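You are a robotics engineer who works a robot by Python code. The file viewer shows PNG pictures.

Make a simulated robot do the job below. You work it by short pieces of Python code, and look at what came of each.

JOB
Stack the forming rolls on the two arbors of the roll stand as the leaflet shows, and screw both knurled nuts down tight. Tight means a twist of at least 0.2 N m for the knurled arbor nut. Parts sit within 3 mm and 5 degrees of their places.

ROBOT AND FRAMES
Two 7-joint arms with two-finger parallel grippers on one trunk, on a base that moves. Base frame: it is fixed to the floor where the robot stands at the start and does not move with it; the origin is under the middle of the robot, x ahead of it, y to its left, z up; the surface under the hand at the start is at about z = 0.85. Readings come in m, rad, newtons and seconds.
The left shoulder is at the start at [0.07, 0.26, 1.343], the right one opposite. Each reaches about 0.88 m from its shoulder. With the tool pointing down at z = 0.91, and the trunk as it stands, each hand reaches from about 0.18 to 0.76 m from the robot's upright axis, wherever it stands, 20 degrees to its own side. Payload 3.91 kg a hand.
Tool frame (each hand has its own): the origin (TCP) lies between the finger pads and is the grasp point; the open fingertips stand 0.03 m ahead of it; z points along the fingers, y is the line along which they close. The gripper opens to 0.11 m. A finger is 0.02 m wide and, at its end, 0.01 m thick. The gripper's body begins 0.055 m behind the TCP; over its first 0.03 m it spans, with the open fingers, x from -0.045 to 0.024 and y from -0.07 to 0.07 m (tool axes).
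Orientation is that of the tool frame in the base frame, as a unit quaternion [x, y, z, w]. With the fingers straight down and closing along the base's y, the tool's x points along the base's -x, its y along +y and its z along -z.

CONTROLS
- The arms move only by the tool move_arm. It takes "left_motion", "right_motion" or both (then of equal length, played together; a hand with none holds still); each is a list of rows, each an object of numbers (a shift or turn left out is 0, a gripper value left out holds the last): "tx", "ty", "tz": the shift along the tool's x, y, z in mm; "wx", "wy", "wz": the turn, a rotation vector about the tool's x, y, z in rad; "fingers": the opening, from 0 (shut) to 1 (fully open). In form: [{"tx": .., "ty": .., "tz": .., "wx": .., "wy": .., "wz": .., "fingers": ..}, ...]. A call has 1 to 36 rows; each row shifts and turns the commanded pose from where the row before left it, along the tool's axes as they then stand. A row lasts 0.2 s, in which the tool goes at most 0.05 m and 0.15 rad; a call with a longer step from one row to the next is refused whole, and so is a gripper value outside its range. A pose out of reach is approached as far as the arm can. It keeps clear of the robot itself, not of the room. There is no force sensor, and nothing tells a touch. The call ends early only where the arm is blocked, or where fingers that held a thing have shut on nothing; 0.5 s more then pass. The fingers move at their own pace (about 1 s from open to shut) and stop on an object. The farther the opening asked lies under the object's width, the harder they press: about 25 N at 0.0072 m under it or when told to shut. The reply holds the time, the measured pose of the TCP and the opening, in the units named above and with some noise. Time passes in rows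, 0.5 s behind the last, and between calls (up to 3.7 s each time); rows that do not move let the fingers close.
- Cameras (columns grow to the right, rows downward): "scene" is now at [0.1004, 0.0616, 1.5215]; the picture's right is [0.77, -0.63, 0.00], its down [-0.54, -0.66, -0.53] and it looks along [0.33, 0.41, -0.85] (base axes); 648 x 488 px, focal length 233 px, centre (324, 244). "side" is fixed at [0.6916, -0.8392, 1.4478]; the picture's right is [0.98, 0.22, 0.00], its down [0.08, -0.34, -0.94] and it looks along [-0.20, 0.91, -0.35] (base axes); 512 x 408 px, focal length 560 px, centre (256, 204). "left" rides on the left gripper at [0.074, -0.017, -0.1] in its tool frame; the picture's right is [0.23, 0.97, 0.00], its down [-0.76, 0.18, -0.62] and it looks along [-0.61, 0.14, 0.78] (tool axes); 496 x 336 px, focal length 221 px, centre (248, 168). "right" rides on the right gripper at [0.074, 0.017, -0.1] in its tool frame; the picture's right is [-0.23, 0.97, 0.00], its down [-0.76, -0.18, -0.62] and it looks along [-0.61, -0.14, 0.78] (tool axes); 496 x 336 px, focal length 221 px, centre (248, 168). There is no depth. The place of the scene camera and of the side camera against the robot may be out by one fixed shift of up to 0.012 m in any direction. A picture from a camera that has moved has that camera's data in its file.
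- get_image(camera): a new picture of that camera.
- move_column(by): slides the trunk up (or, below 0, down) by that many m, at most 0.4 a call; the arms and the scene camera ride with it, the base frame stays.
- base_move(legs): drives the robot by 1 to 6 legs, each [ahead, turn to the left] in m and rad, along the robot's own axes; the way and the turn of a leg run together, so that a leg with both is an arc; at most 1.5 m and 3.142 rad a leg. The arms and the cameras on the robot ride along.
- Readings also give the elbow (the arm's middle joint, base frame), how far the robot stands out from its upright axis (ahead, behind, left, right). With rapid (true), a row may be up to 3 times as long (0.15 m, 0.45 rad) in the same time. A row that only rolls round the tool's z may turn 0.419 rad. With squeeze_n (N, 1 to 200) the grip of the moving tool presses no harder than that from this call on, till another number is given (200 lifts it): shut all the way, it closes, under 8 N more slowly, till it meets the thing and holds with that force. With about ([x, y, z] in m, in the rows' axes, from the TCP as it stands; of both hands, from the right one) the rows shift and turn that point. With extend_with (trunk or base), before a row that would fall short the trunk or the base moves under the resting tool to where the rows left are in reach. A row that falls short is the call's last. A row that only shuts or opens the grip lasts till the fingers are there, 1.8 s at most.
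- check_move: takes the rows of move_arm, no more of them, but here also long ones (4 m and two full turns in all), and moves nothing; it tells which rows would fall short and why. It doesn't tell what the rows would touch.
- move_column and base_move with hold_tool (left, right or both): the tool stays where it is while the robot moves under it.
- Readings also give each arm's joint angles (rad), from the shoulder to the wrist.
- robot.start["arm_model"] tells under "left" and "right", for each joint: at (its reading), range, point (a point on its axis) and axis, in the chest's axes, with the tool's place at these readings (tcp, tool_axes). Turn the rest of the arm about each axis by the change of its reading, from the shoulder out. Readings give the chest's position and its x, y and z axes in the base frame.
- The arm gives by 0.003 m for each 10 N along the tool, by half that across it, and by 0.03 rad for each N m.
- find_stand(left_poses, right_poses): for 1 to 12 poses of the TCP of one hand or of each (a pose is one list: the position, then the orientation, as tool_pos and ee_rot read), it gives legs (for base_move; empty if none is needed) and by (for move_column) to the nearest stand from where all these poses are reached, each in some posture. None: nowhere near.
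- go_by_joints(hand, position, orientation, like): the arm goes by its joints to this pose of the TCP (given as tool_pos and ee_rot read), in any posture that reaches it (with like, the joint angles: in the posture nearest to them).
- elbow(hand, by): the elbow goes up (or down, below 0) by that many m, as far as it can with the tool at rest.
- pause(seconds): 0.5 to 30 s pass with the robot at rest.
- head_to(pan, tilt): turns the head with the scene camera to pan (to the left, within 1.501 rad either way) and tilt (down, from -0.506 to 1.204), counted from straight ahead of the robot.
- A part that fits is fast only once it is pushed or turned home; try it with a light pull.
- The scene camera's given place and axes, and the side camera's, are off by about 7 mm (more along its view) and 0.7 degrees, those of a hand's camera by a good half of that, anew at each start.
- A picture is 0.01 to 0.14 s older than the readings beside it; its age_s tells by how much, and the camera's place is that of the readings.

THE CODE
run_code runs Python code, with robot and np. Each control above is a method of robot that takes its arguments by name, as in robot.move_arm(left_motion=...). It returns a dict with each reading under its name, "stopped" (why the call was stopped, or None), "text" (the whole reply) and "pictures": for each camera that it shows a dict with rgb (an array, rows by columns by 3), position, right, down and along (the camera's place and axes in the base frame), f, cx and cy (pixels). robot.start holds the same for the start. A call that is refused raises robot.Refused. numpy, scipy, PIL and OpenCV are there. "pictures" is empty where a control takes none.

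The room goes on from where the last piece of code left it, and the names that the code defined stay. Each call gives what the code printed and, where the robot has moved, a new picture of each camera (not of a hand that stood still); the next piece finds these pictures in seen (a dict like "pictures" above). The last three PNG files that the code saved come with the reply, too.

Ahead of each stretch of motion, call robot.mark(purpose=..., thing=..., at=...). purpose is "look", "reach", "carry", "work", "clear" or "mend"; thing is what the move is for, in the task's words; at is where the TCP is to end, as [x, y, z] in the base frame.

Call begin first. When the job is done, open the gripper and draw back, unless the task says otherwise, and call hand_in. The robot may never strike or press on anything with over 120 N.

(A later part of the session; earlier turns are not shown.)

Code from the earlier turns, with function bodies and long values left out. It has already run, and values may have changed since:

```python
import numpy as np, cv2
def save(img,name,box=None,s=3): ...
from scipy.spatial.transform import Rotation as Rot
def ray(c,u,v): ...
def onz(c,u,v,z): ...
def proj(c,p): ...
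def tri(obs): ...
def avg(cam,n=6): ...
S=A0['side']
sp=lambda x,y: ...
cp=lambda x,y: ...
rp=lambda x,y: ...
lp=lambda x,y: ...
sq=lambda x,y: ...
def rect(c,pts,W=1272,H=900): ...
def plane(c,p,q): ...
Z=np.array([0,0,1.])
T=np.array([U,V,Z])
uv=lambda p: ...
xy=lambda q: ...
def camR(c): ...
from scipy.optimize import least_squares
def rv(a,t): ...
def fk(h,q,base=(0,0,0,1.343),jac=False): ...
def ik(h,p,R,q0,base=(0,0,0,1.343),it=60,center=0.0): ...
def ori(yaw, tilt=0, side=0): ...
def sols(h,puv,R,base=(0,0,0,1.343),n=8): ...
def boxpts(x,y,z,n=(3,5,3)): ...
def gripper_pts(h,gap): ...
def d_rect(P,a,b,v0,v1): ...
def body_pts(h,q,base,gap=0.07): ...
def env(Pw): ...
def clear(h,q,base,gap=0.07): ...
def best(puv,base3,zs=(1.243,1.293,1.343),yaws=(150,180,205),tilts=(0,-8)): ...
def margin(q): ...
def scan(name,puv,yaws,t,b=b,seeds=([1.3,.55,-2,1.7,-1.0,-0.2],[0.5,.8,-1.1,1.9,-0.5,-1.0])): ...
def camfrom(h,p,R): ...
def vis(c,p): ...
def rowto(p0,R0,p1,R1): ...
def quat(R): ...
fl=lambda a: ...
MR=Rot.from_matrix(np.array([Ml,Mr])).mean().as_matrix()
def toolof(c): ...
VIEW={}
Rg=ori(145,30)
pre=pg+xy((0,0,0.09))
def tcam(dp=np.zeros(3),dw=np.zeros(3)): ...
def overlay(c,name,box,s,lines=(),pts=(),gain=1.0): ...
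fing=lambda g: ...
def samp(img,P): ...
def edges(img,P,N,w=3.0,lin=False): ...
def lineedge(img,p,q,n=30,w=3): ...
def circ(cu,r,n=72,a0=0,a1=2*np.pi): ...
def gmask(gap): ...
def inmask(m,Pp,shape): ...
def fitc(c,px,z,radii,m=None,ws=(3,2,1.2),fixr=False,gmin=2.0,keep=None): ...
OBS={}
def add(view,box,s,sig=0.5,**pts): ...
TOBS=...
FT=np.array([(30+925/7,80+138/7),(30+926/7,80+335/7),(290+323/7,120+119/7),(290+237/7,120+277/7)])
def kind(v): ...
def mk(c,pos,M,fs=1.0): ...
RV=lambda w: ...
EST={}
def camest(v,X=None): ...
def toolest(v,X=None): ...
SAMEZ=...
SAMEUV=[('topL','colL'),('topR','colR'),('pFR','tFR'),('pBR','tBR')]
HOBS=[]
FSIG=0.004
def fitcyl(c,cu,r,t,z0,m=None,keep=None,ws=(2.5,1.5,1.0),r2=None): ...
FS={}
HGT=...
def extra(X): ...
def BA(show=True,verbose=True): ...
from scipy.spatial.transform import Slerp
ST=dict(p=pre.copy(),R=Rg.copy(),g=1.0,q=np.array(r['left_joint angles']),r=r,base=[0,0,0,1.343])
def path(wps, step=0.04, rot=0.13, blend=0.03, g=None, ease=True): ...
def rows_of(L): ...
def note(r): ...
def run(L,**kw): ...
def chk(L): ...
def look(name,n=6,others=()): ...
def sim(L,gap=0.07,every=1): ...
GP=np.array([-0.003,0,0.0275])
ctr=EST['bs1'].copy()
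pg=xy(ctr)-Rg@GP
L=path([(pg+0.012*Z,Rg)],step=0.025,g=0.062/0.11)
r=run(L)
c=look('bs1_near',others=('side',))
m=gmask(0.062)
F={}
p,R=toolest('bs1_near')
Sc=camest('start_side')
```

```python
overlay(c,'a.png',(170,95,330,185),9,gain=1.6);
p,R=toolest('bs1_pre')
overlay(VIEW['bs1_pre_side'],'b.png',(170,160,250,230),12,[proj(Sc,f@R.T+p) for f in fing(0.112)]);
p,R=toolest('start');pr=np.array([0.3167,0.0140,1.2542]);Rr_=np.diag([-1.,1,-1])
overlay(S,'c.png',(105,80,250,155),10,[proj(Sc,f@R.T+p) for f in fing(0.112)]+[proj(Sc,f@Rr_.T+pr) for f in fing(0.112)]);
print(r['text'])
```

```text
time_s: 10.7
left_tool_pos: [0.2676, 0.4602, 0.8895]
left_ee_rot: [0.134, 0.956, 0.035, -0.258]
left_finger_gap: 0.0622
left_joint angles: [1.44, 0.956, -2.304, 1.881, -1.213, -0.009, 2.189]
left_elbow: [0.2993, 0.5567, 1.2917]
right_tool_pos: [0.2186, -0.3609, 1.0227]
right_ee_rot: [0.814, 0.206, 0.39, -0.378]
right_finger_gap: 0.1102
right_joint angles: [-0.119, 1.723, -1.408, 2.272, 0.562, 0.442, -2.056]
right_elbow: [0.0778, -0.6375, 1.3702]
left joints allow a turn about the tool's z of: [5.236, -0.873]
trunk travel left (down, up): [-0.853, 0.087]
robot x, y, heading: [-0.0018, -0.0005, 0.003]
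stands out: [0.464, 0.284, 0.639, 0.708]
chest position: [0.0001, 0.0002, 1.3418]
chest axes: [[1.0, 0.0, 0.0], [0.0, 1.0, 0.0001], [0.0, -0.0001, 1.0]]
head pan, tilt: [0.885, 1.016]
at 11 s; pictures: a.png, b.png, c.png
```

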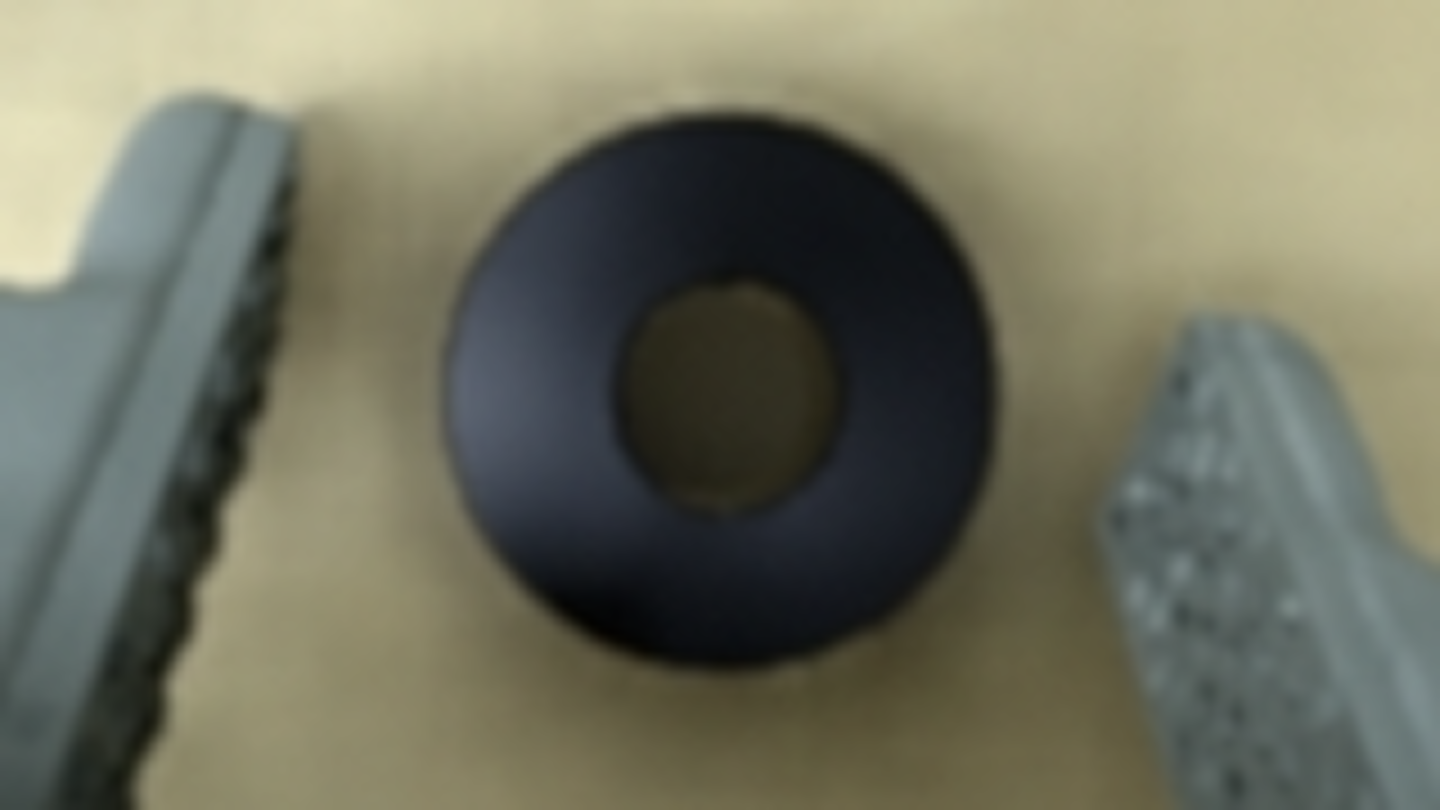

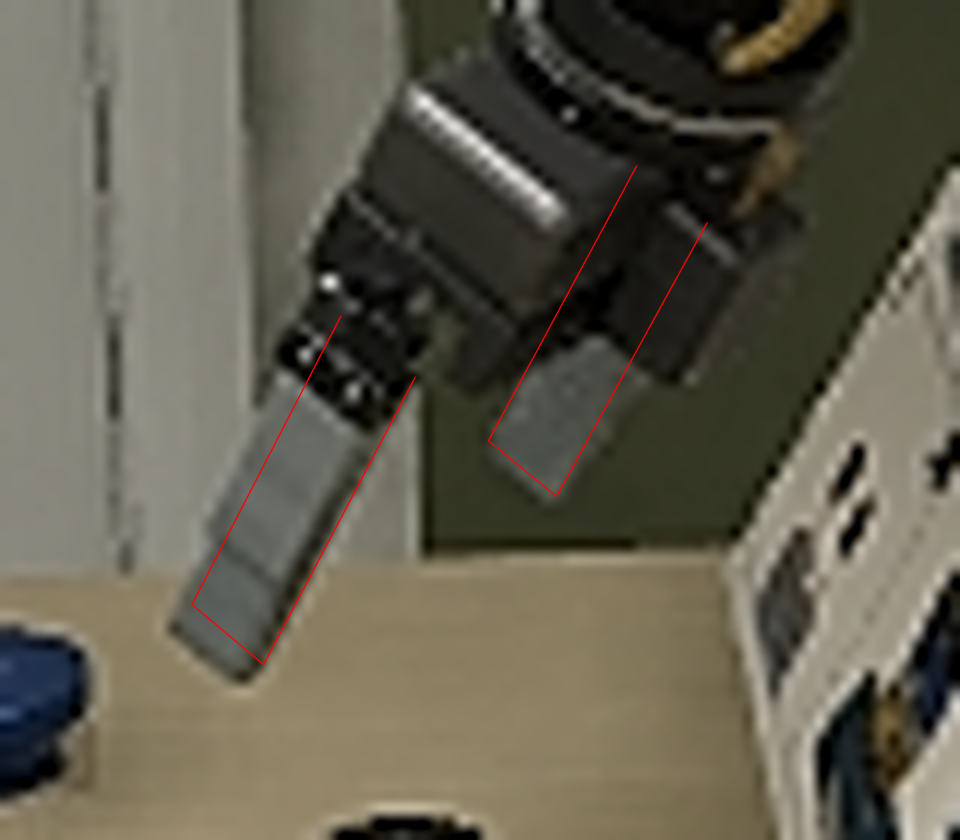

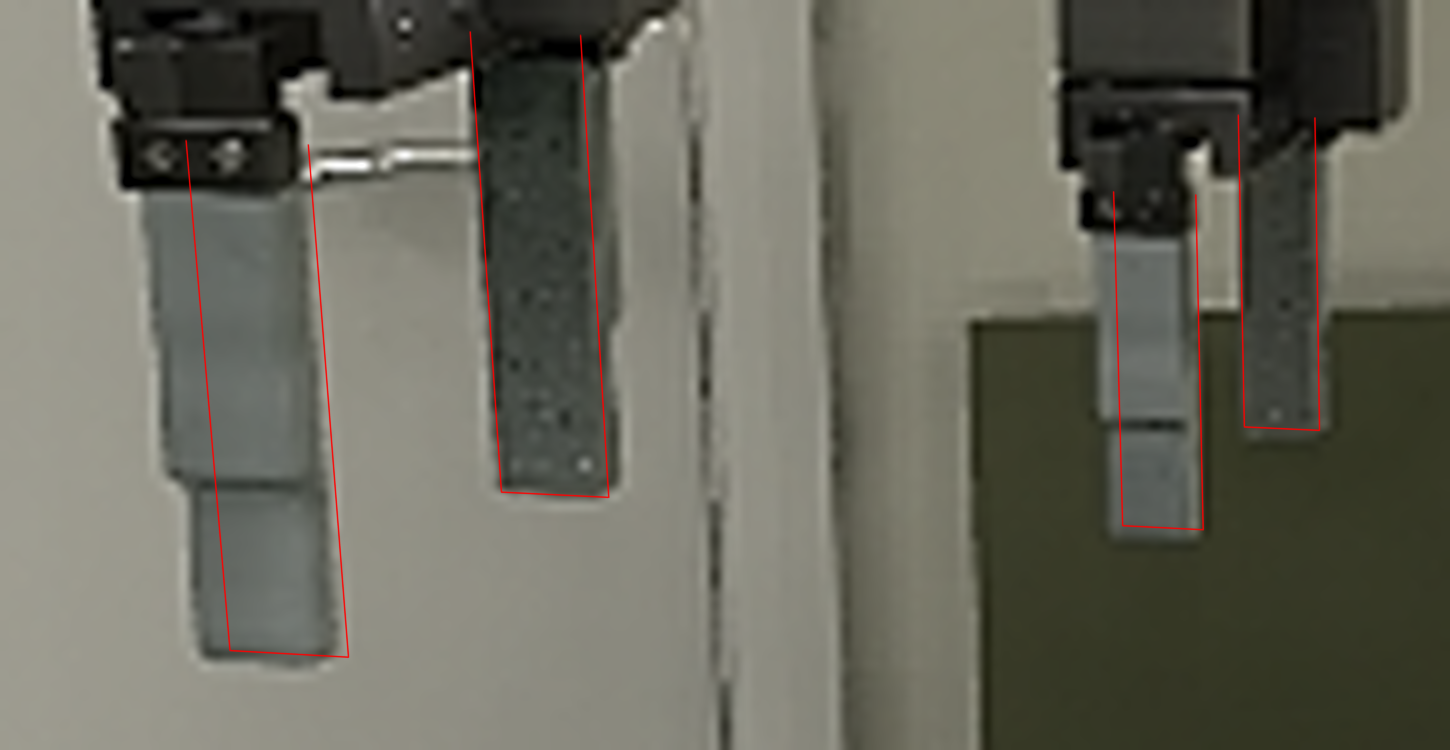

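```python
FTO=[((.01,-1),0.110,FT[0]),((-.01,-1),0.110,FT[1]),((.01,1),0.110,FT[2]),((-.01,1),0.110,FT[3]),((.01,-1),0.0622,(170+299/9,95+124/9)),((.01,1),0.0622,(170+1187/9,95+318/9)),((-.01,1),0.0622,(170+1096/9,95+518/9))]
ROBS={}
def lcam(X=None):
    e=(EST if X is None else X)['cam_left'];tc_=tcam(e[:3],e[3:6]);tc_['f']*=1+e[6];return tc_
def addfit(v,k,f,c,sig=0.2,rad=True):
    OBS[(v,k)]=(f['px'],sig)
    if rad:
        ROBS[(v,k)]=f['r'][0]*c['f']/((xy(f['cu'])-c['position'])@c['along']);EST.setdefault('r_'+k,f['r'][:1].copy())
EST['gap']=np.array([0.001,0.0,0.0]) # visual gap offset, tip z offset, half width offset
def BA(show=True,verbose=True):
    views=sorted({v for v,_ in OBS});pts=sorted({k for _,k in OBS})
    for v in views:
        if kind(v) in('left','right'): EST.setdefault('v_'+v,np.zeros(6))
    for k in pts:
        if k not in EST:
            o=[(camest(v),*OBS[(v,kk)][0]) for v,kk in OBS if kk==k]
            EST[k]=uv(tri(o)[0]) if len(o)>1 else uv(onz(*o[0],0.862))
    names=[k for k in EST];sz=[len(EST[k]) for k in names];ix=np.r_[0,np.cumsum(sz)]
    un=lambda x:{k:x[ix[i]:ix[i+1]] for i,k in enumerate(names)}
    byv={v:[k for vv,k in OBS if vv==v] for v in views}
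    PX={v:np.array([OBS[(v,k)][0] for k in byv[v]]) for v in views};SG={v:np.array([OBS[(v,k)][1] for k in byv[v]]) for v in views};cache={}
    def cam(v,X):
        key=(v,X['cam_'+kind(v)].tobytes(),X['v_'+v].tobytes() if 'v_'+v in X else 0)
        if key not in cache: cache[key]=camest(v,X)
        return cache[key]
    def f(x,rep=False):
        X=un(x);r=[];cams={v:cam(v,X) for v in views}
        for v in views:
            ks=byv[v];e=(proj(cams[v],np.array([X[k] for k in ks])@T)-PX[v]);sg=SG[v];r.append((e/sg[:,None]).ravel())
            if rep: print(v,'rms',round(np.sqrt((e**2).mean()),2),[(k,ee.round(1)) for k,ee,s_ in zip(ks,e,sg) if abs(ee).max()>2.5*s_],(X['v_'+v]*1000).round(1) if 'v_'+v in X else '',('est-cmd',(uv(toolest(v,X)[0]-VIEW[v]['cmd'][0])*1000).round(1)) if 'cmd' in VIEW[v] else '')
            if 'v_'+v in X:
                n=X['v_'+v];r.append(n/np.r_[[0.0008]*3,[0.0012]*3])
                if 'read' in VIEW[v]: r.append((VIEW[v]['tool'][0]+n[:3]-VIEW[v]['read'])/0.0007)
        for v,tv,pt,px,sg in TOBS:
            p,R=toolest(tv,X);r.append((proj(cams[v],p+R@(np.array(pt)+[0,0,X['gap'][1]]))-px)/sg)
        r.append([(X['r_'+k][0]*cams[v]['f']/((X[k]@T-cams[v]['position'])@cams[v]['along'])-a)/0.12 for (v,k),a in ROBS.items()])
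        g=X['gap'];e=proj(lcam(X),np.array([[a[0]+np.sign(a[0])*g[2],a[1]*(gp+g[0])/2,0.03+g[1]] for a,gp,_ in FTO]))-np.array([o[2] for o in FTO]);r.append(e.ravel()/0.5);r.append(g/[0.002,0.0005,0.0005])
        if rep: print('tips',np.sqrt((e**2).mean()))
        r.append(np.r_[MR.T@X['cam_left'][:3],X['cam_left'][3:]]/np.r_[.003,.003,.008,[.006]*3,FSIG])
        for k,(a,b_) in dict(right=(0.003,0.006),side=(0.008,0.009),scene=(0.008,0.009)).items(): r.append(X['cam_'+k]/np.r_[a,a,2.3*a,[b_]*3,FSIG])
        r.append([(X[a][2]-X[b_][2])/0.0002 for a,b_ in SAMEZ if a in X and b_ in X])
        for a,b_ in SAMEUV: r.append((X[a][:2]-X[b_][:2])/0.0001)
        r.append(extra(X))
        return np.concatenate(r)
    s=least_squares(f,np.concatenate([EST[k] for k in names]),loss='soft_l1',f_scale=1.5,x_scale=1e-3,max_nfev=20)
    EST.update({k:v.copy() for k,v in un(s.x).items()});sd=un(np.sqrt(np.diag(np.linalg.pinv(s.jac.T@s.jac))));f(s.x,verbose);print('cost',s.cost,len(s.fun),len(s.x))
    for k in names:
        if not k.startswith('v_') and (show is True or k in show or k in('cam_left','table','gap')): print(k,(EST[k]*1000).round(1),'+-',(sd[k]*1000).round(1))
addfit('bs1_near','bs1',F['bs1'],c);addfit('bs1_near','silL',F['silL'],c,0.3)
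c2=camest('bs1_pre')
for k,rr in [('bs1',(0.0205,)),('silL',(0.03,0.008))]:
    f=fitc(c2,proj(c2,xy(EST[k])),EST[k][2],rr,gmask(0.11));addfit('bs1_pre',k,f,c2);print(f['r'])
TOBS+=[('start_side','bs1_near',(0.01,0.0316,0.03),(170+431/12,190+405/12),0.6),('start_side','bs1_near',(-0.01,0.0316,0.03),(170+499/12,190+462/12),0.6)]
BA(['bs1','topL','topR','colL','cam_side','cam_right','r_bs1','r_silL'])
p,R=toolest('bs1_near');print('roll top in tool',R.T@(xy(EST['bs1'])-p),'lowest corner',(p+R@[-0.01,0,0.03])[2]-EST['table'][0])
```

```text
[0.0208]
[0.0299 0.0082]
bs1_near rms 0.05 [] [-1.1 -0.5 -0.1 -0.  -0.  -0.1] ('est-cmd', array([-0.1,  0. , -1.7]))
bs1_pre rms 0.05 [] [-0.3  0.9  1.   0.4 -0.   0.2] 
park_right rms 0.36 [] [-0.2  0.   0.   0.3  0.2 -0. ] 
start rms 0.22 [] [ 0.2  0.1 -0.9 -0.2 -0.   0.2] 
start_right rms 0.29 [] [-0.   0.2 -0.   0.   0.1  0.3] 
start_scene rms 0.23 []  
start_side rms 0.21 []  
tips 0.2899706740832231
cost 31.557893734959954 335 154
cam_left [-4.9 -1.8  3.5 -6.2 -1.1 -3.2 -1.5] +- [0.7 0.5 1.  2.6 2.9 2.2 3.6]
cam_right [ 0.2  2.3  1.3  2.3 -4.3 -2.  -2.1] +- [1.4 1.6 2.3 2.6 2.2 2.5 3.6]
cam_side [ 1.  -0.2  5.3  2.9 -0.5  2.3  0.6] +- [3.1 3.2 5.9 2.3 2.2 2.1 3.8]
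gap [ 1.8  0.  -0.6] +- [0.6 0.5 0.2]
bs1 [394.6 354.1 861.4] +- [0.5 0.5 1. ]
colL [364.   27.2 874.3] +- [0.8 0.9 1.1]
topL [364.   27.2 976.1] +- [0.8 0.9 1.1]
topR [364.1 -25.4 976.1] +- [0.8 0.9 1.1]
table [848.5] +- [1.]
r_bs1 [20.6] +- [0.1]
r_silL [29.6] +- [0.2]
roll top in tool [-0.0047  0.001   0.0296] lowest corner 0.009949856804924662
at 11 s; pictures: none, as the robot has not moved
```

```python
pg=ST['p']-0.0076*Z+Rg@[0,0.001,0]
robot.mark(purpose='reach',thing='small black forming roll',at=fl(pg))
r=run([((ST['p']+pg)/2,Rg,None),(pg,Rg,None),(pg,Rg,0.0)])
c=look('bs1_grip',others=('side',))
f=fitc(c,proj(c,xy(EST['bs1'])),EST['bs1'][2],(0.0206,),gmask(0.041));print(f['cu'],f['r'],f['px'],f['n'])
p,R=toolest('bs1_grip');print(R.T@(xy(f['cu'])-p))
overlay(c,'a.png',(170,85,330,185),8,f['lines'],gain=1.6);
```

```text
t 12.6 stopped None uv [0.4027 0.3476 0.8845] err mm [-0.9 -0.3  1. ] rot err [ 0.002  0.001 -0.   ] gap 0.0409 q [ 1.42  0.95 -2.3   1.86 -1.2  -0.01  2.18] elbow [0.469 0.423 1.284] chest 1.3418
  >> left joints allow a turn about the tool's z of [5.236, -0.873]
bs1_grip cam-cmd [-0.4 -0.8 -0.3] [0.0038 0.0009 0.0003]
[0.3935 0.3542 0.8614] [0.0207] [250.8244 137.9187] [48]
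[-0.0011  0.0002  0.0252]
at 13 s; pictures: scene, left, side, a.png
```

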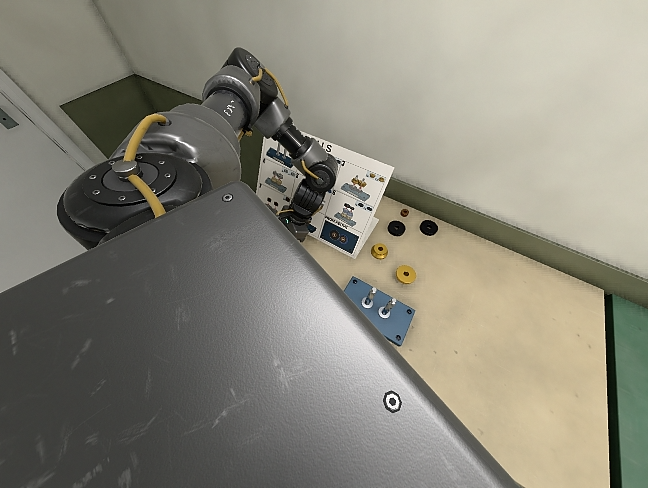

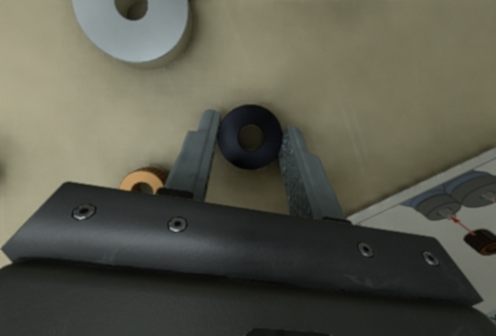

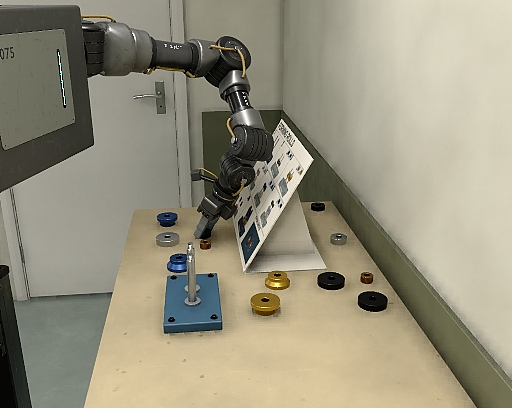

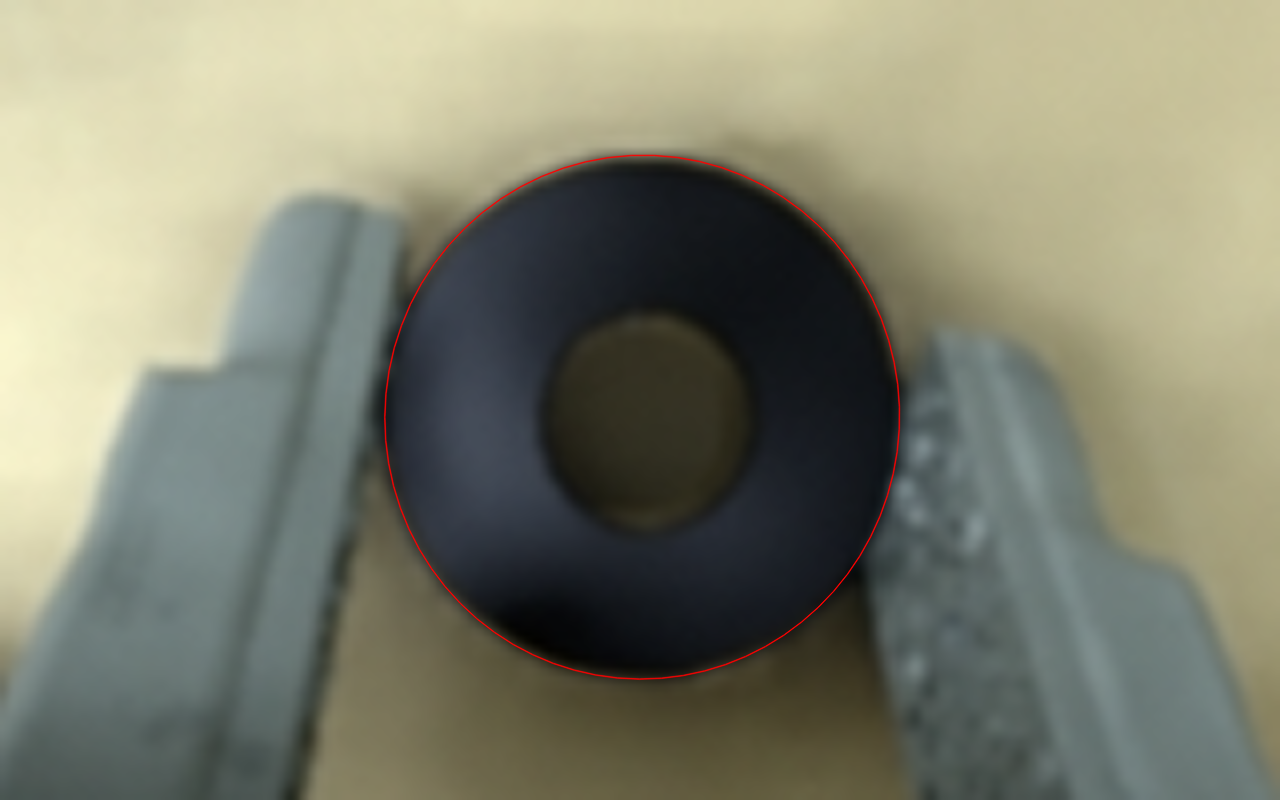

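```python
HP=np.array([-0.0008,0.0001,0.0246])
Ra=ori(120,30)
def tcp_for(top_uv,R): return xy(top_uv)-R@HP
ztop=EST['topR'][2]
p1=ST['p']+0.10*Z
p2=tcp_for((0.385,0.15,ztop+0.013+0.035),ori(130,30))
p3=tcp_for((0.366,-0.002,ztop+0.013+0.04),Ra)
p4=tcp_for((*EST['topR'][:2],ztop+0.013+0.008),Ra);p5=tcp_for((*EST['topR'][:2],EST['colR'][2]+0.013),Ra)
L=path([(p1,Rg),(p2,ori(130,30)),(p3,Ra)],step=0.035,blend=0.05)
t=chk(L+[(p4,Ra,None),(p5,Ra,None)]);print(t);sim(L+[(p4,Ra,None),(p5,Ra,None)])
cc=camfrom('left',p3,Ra);print([(k,proj(cc,xy(EST[k])).round()) for k in ('topL','topR','colL','colR','sFL','sBL','sFR','sBR')])
```

```text
every row is in reach
min grip-leaf, grip-wall, arm-leaf, arm-wall, margin, ok [0.043 0.301 0.058 0.208 0.055 1.   ] q end [ 1.44 -0.1  -2.16  1.54 -1.31  0.31  2.47]
[('topL', array([261., 112.])), ('topR', array([222., 157.])), ('colL', array([248., 119.])), ('colR', array([222., 149.])), ('sFL', array([254.,  64.])), ('sBL', array([298., 106.])), ('sFR', array([170., 162.])), ('sBR', array([217., 198.]))]
at 13 s; pictures: scene, side
```

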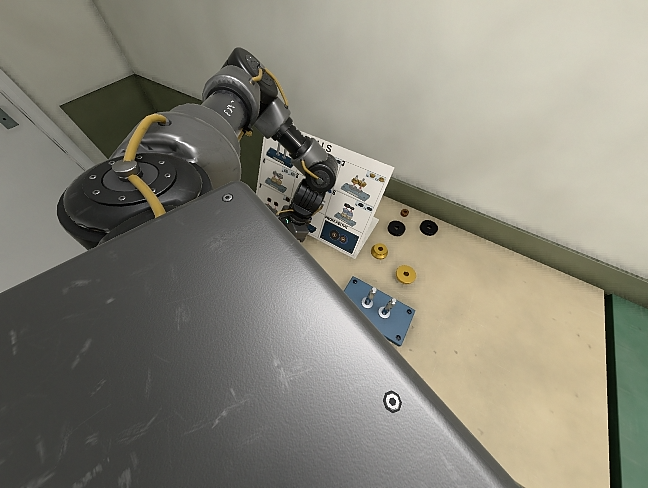

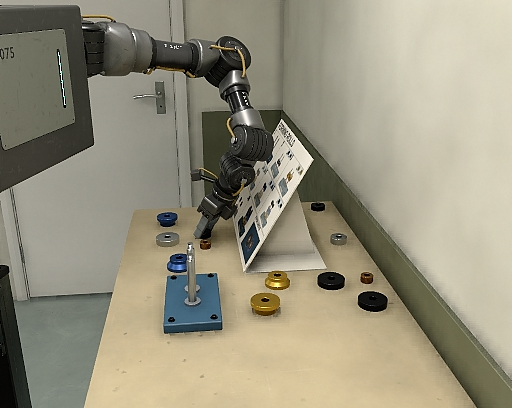

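```python
p3=tcp_for((0.365,-0.02,ztop+0.013+0.035),Ra)
L=path([(p1,Rg),(p2,ori(130,30)),(p3,Ra),(p4,Ra)],step=0.035,blend=0.05)
robot.mark(purpose='carry',thing='small black forming roll',at=fl(p5))
r=run(L)
c=look('bs1_over',others=('side','right'))
ks=('topL','topR','colL','colR','sFL','sBL','sFR','sBR','goldN','goldW','pFL','pBL','pFR','pBR','blueN')
overlay(c,'a.png',(100,0,440,230),4,pts=[proj(c,xy(EST[k])) for k in ks],gain=1.2);
overlay(c,'b.png',(195,55,325,185),9,gain=1.3);
overlay(VIEW['bs1_over_side'],'c.png',(150,200,240,290),10);
```

```text
t 16.3 stopped None uv [ 0.3701 -0.0334  1.0178] err mm [ 0.3  2.1 -1. ] rot err [ 0.     0.001 -0.003] gap 0.0409 q [ 1.73 -0.08 -2.12  1.79 -1.24  0.5   2.63] elbow [0.483 0.048 1.383] chest 1.342
  >> left joints allow a turn about the tool's z of [5.76, -0.349]
bs1_over cam-cmd [ 0.1  0.  -0.7] [ 0.0007  0.004  -0.0034]
at 16 s; pictures: scene, left, side, a.png, b.png, c.png
```

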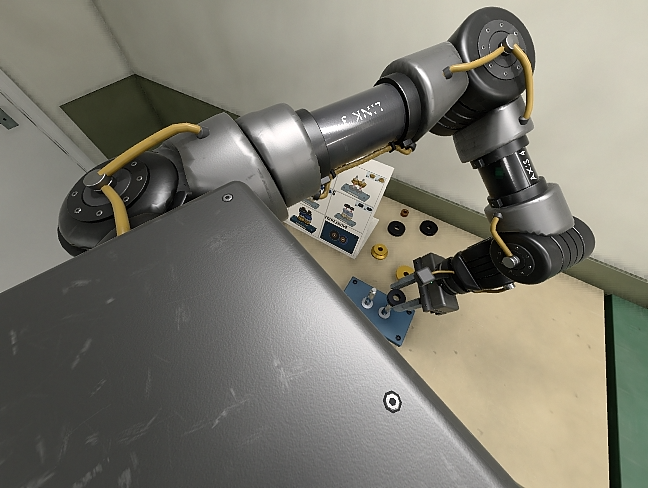

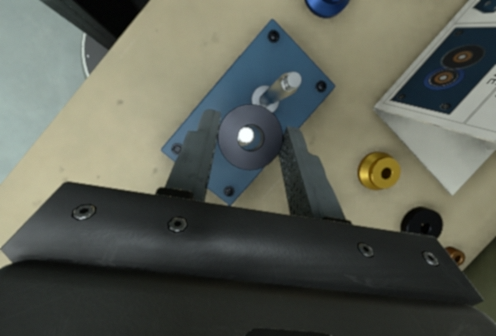

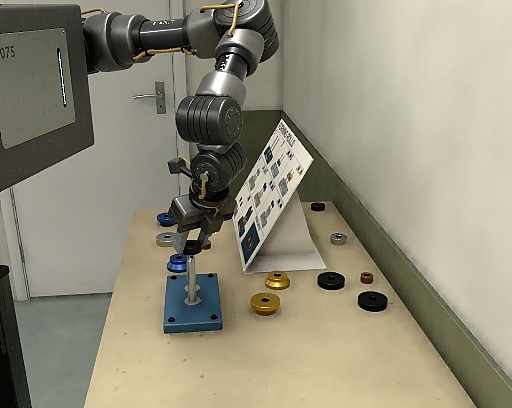

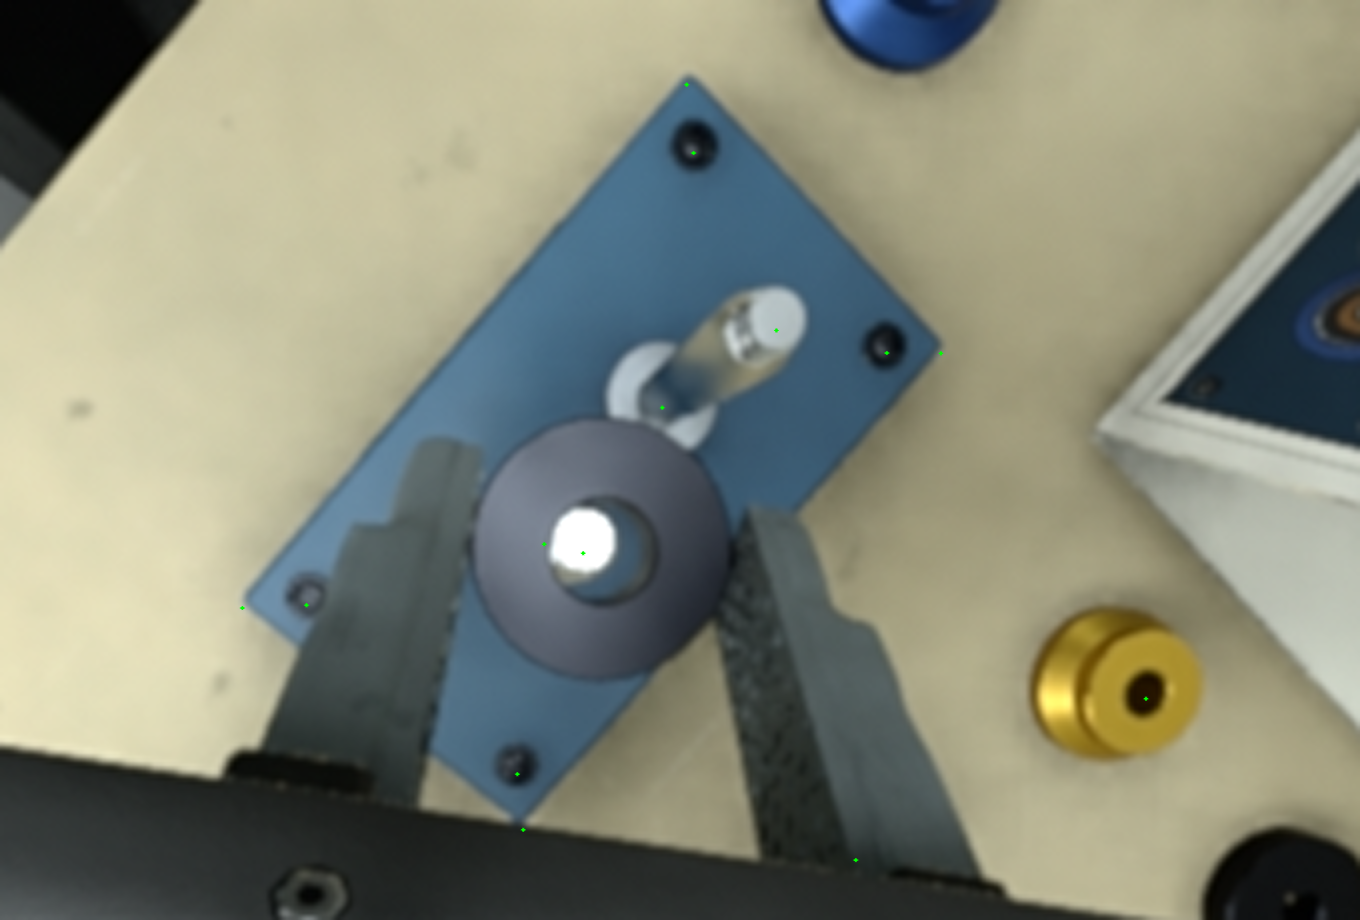

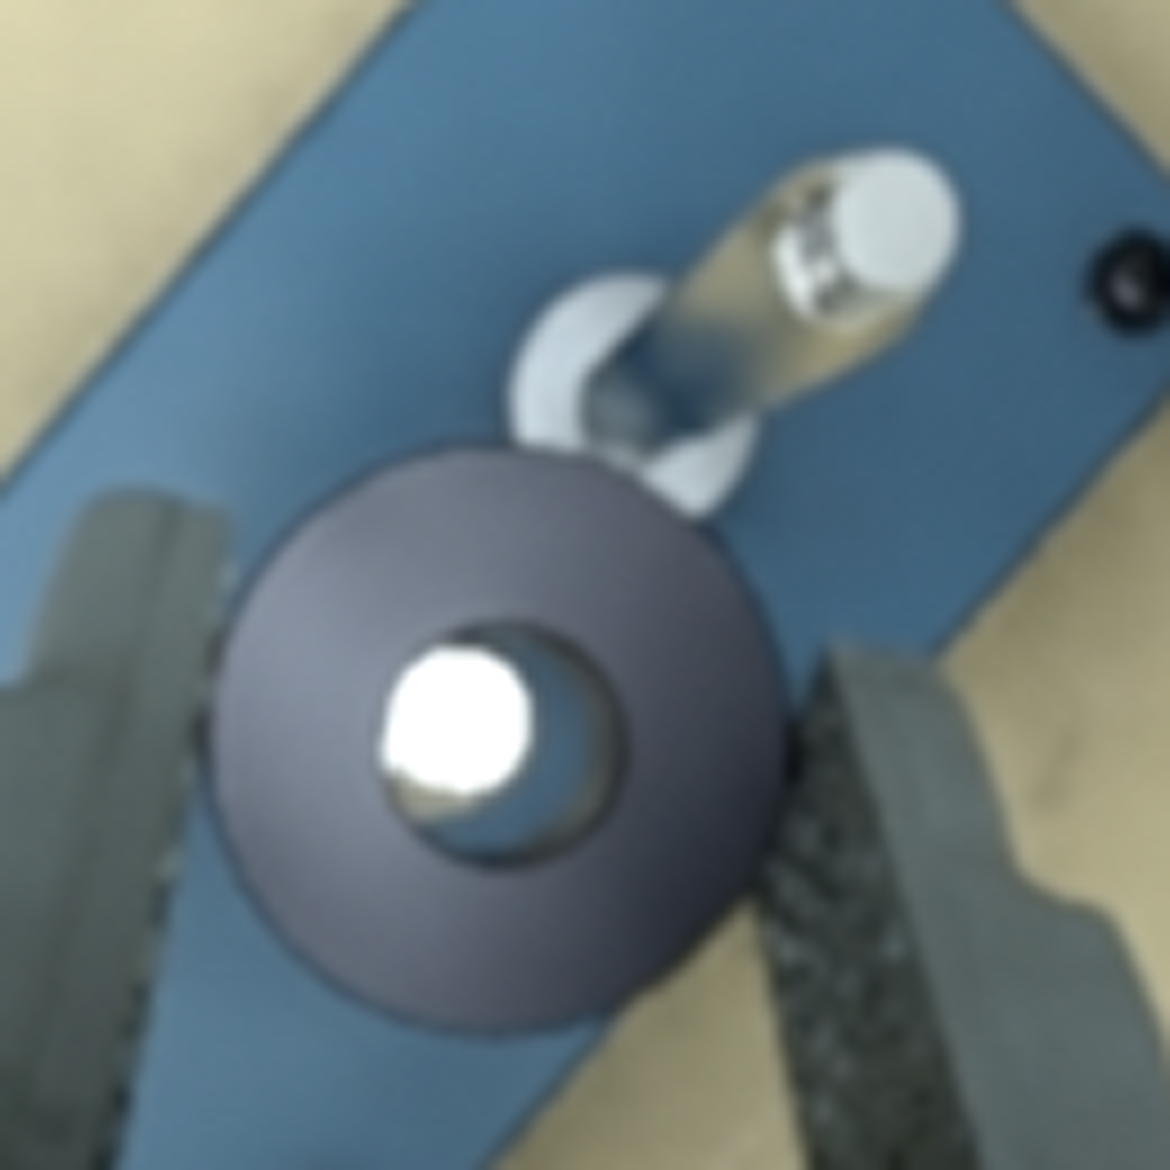

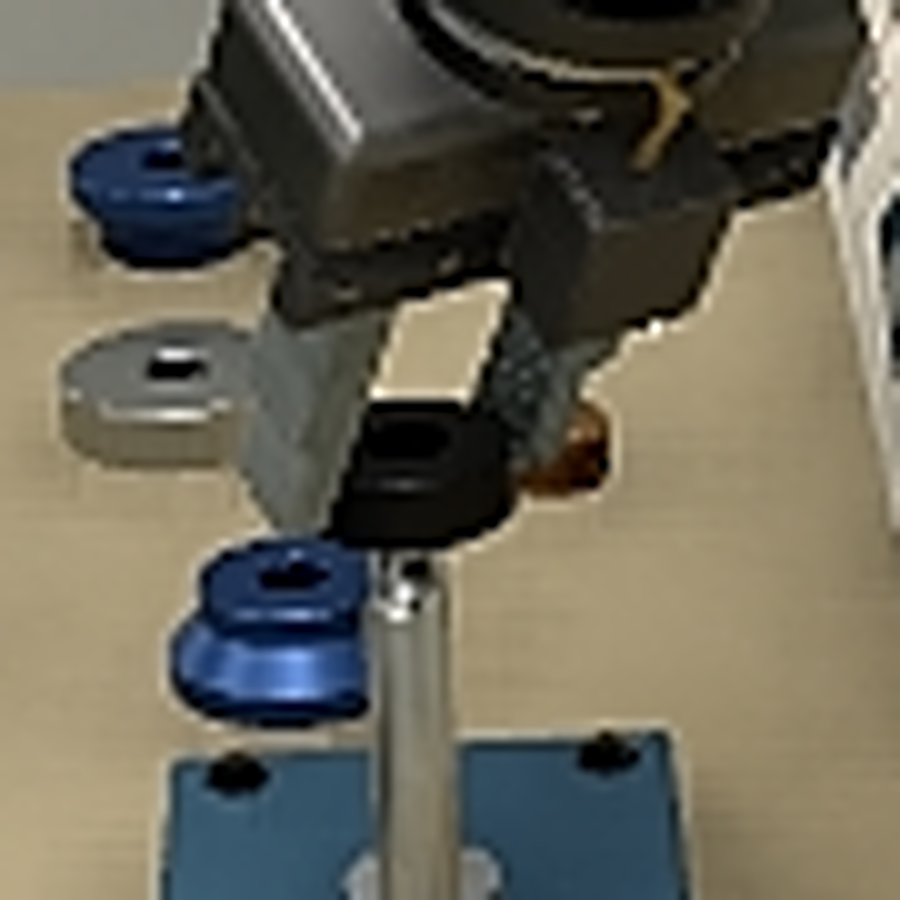

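```python
v='bs1_over';c=camest(v);m=gmask(0.041);p,R=toolest(v)
zt=(p+R@HP)[2]
fh=fitc(c,(250.8,137.9),zt,(0.0206,0.0085),m);print('held',fh['px'],fh['r'],fh['rms'],fh['n'])
m2=m.copy();cv2.circle(m2,(251,138),35,0,-1);F={'h':fh}
for k,px,rr,mm in [('topL',(294.2,79.5),(0.0055,),m2),('topR',(246,135),(0.006,),None),('colL',(265.3,99.3),(0.016,),m2),('sFL',(273.7,36.2),(0.0065,),m2),('sBL',(321.2,86.2),(0.0065,),m2),('sFR',(176.7,149),(0.0065,),m2),('sBR',(229,191.2),(0.0065,),m2),('goldN',(386.3,173.3),(0.021,0.0085),m2)]:
    keep=None
    if k=='colL': keep=lambda Pp,i:~((Pp[:,0]>267)&(Pp[:,1]<103))
    F[k]=f=fitc(c,px,EST[k][2],rr,mm,ws=(2,1.5,1),keep=keep);print(k,f['cu'],f['r'],f['px'],f['rms'].round(2),f['n']);addfit(v,k,f,c,0.25,rad=False)
add(v,(100,0),4,0.7,pFL=(690,73),pBL=(942,344),pFR=(242,599),pBR=(521,821),lBR=(1092,431))
HOBS.append((fh['px'],0.0246))
overlay(c,'a.png',(160,20,410,205),5,sum([f['lines'] for f in F.values()],[]));
BA(['topL','topR','colL','colR','goldN','goldW','bl1','bl2','nut2'])
p,R=toolest(v);c=camest(v);o,d=ray(lcam(),*fh['px']);HP=o+d*(0.0246-o[2])/d[2];print(HP)
print('roll top',uv(p+R@HP),'arbor',EST['topR'],'offset',(EST['topR']-uv(p+R@HP))*1000,'direct',uv(onz(c,*F['topR']['px'],EST['topR'][2])))
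# shaft radius
for zz in (0.90,0.92,0.94,0.955):
    a=xy((*EST['topL'][:2],zz));n=np.cross(Z,a-c['position']);n/=np.linalg.norm(n);Pp=proj(c,np.array([a+0.008*n,a-0.008*n]));d=Pp[0]-Pp[1];l=np.linalg.norm(d);E,g=edges(c['rgb'],Pp,np.array([d,-d])/l,2.5);print(zz,np.linalg.norm(E[0]-E[1])/l*16,g)
```

```text
held [251.5805 138.2479] [0.0208 0.0088] 0.20764350791919847 [48, 72]
topL [0.3628 0.0288 0.9761] [0.0052] [294.4541  79.6508] 0.11 [68]
topR [ 0.3627 -0.0236  0.9761] [0.0055] [246.0954 135.1325] 0.09 [70]
colL [0.3627 0.0287 0.8743] [0.0162] [265.6038 100.123 ] 0.04 [30]
sFL [0.3227 0.0874 0.871 ] [0.0066] [273.6939  36.4229] 0.08 [72]
sBL [0.4025 0.0875 0.871 ] [0.0066] [321.2676  86.4895] 0.09 [72]
sFR [ 0.3223 -0.0824  0.871 ] [0.0065] [176.7 149. ] 0.0 [0]
sBR [ 0.4022 -0.082   0.871 ] [0.0067] [228.9916 191.2798] 0.09 [72]
goldN [0.5473 0.0706 0.8715] [0.0209 0.0075] [386.2726 173.4074] 0.13 [71, 72]
bs1_near rms 0.05 [] [-1.2 -0.4 -0.1 -0.   0.  -0.2] ('est-cmd', array([-0.2,  0.2, -1.6]))
bs1_over rms 0.18 [] [ 0.8  0.5 -0.1 -0.  -0.6  0.4] ('est-cmd', array([ 1. ,  0.3, -0.8]))
bs1_pre rms 0.05 [] [-0.5  0.9  0.9  0.3  0.   0.2] 
park_right rms 0.4 [] [-0.9  0.2 -0.   0.3  0.4  0.3] 
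start rms 0.34 [] [ 0.  -0.  -1.  -0.2  0.2 -0.3] 
start_right rms 0.26 [] [-0.4  0.6 -0.1  0.3  0.4  0.2] 
start_scene rms 0.23 []  
start_side rms 0.22 []  
tips 0.3069517883316868
cost 41.57494286407995 371 160
cam_left [-4.9 -2.1  3.4 -7.7 -1.6 -3.8 -2.6] +- [0.6 0.3 1.  1.7 2.  1.7 3.4]
gap [ 2.  -0.1 -0.6] +- [0.6 0.5 0.2]
bl1 [666.5  58.2 861.7] +- [1.3 1.7 1. ]
bl2 [730.3 -37.5 861.7] +- [1.5 1.4 1. ]
colL [363.6  28.  874.4] +- [0.5 0.6 1. ]
colR [363.6 -24.5 874.4] +- [0.6 0.6 1. ]
goldN [548.7  70.  871.7] +- [0.8 0.8 1. ]
goldW [508.9 -34.3 871.7] +- [0.8 0.9 1. ]
nut2 [747.8  59.7 864.4] +- [1.6 1.9 1. ]
topL [363.6  28.  976.3] +- [0.5 0.6 1. ]
topR [363.6 -24.5 976.3] +- [0.6 0.6 1. ]
table [848.7] +- [0.9]
[-0.001   0.0006  0.0246]
roll top [ 0.3656 -0.025   0.9962] arbor [ 0.3636 -0.0245  0.9763] offset [ -2.0302   0.4563 -19.9501] direct [ 0.3636 -0.0245  0.9763]
0.9 15.572204845114113 [52.7806 48.8974]
0.92 16.378497586070377 [20.347  13.5881]
0.94 16.63246937276166 [28.2517 28.6226]
0.955 14.268272249764925 [ 0.     28.0764]
at 16 s; pictures: a.png
```

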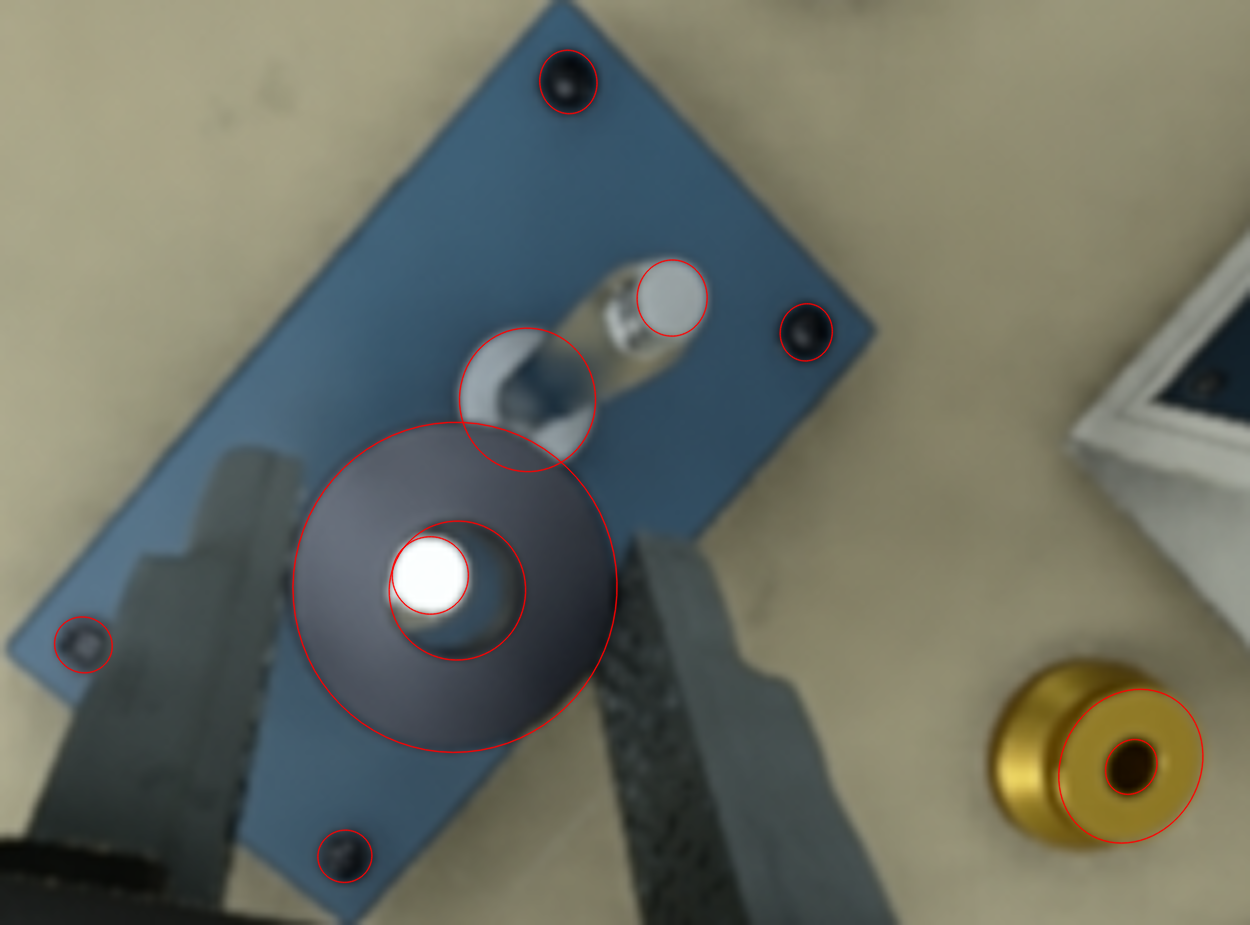

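```python
OBS[(v,'sFR')]=(OBS[(v,'sFR')][0],0.6)
fh=fitc(c,(251.6,138.2),(p+R@HP)[2],(0.0087,),m,ws=(1.5,1));print(fh['px'],fh['r'],fh['rms'])
o,d=ray(lcam(),*fh['px']);HP=o+d*(0.0246-o[2])/d[2]
off=EST['topR']-uv(p+R@HP);print(off)
a=ST['p']+xy((off[0],off[1],-0.005));b_=ST['p']+xy((off[0],off[1],off[2]+0.004))
robot.mark(purpose='carry',thing='small black forming roll',at=fl(p5))
r=run([(a,Ra,None),((a+b_)/2,Ra,None),(b_,Ra,None)])
v='bs1_on';c=look(v);p,R=toolest(v)
fh=fitc(c,(251.6,138.2),(p+R@HP)[2],(0.0087,),m,ws=(1.5,1));print(fh['px'],fh['r'],fh['rms'],fh['cu'])
ft=fitc(c,proj(c,xy(EST['topR'])),EST['topR'][2],(0.0055,),None);print(ft['px'],ft['r'],ft['rms'],ft['cu']);print((ft['cu']-fh['cu'])*1000)
overlay(c,'a.png',(195,45,335,185),9,fh['lines']+ft['lines']);
```

```text
[251.574  138.1328] [0.0088] 0.0896922292559031
[-0.002   0.0004 -0.02  ]
t 17.3 stopped None uv [ 0.3703 -0.0359  1.0035] err mm [ 2.4 -0.8  0.7] rot err [-0.     0.004 -0.005] gap 0.0409 q [ 1.69 -0.09 -2.14  1.77 -1.23  0.48  2.62] elbow [0.485 0.044 1.374] chest 1.3419
  >> left joints allow a turn about the tool's z of [5.76, -0.349]
bs1_on cam-cmd [ 0.8 -1.3 -0.1] [-0.0006  0.0017 -0.0051]
[250.6322 138.0566] [0.0087] 0.13723912983570516 [ 0.3637 -0.0262  0.9814]
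[251.5572 136.4705] [0.0055] 0.10694910930198345 [ 0.3641 -0.0246  0.9763]
[ 0.3967  1.5424 -5.1051]
at 17 s; pictures: scene, left, side, a.png
```

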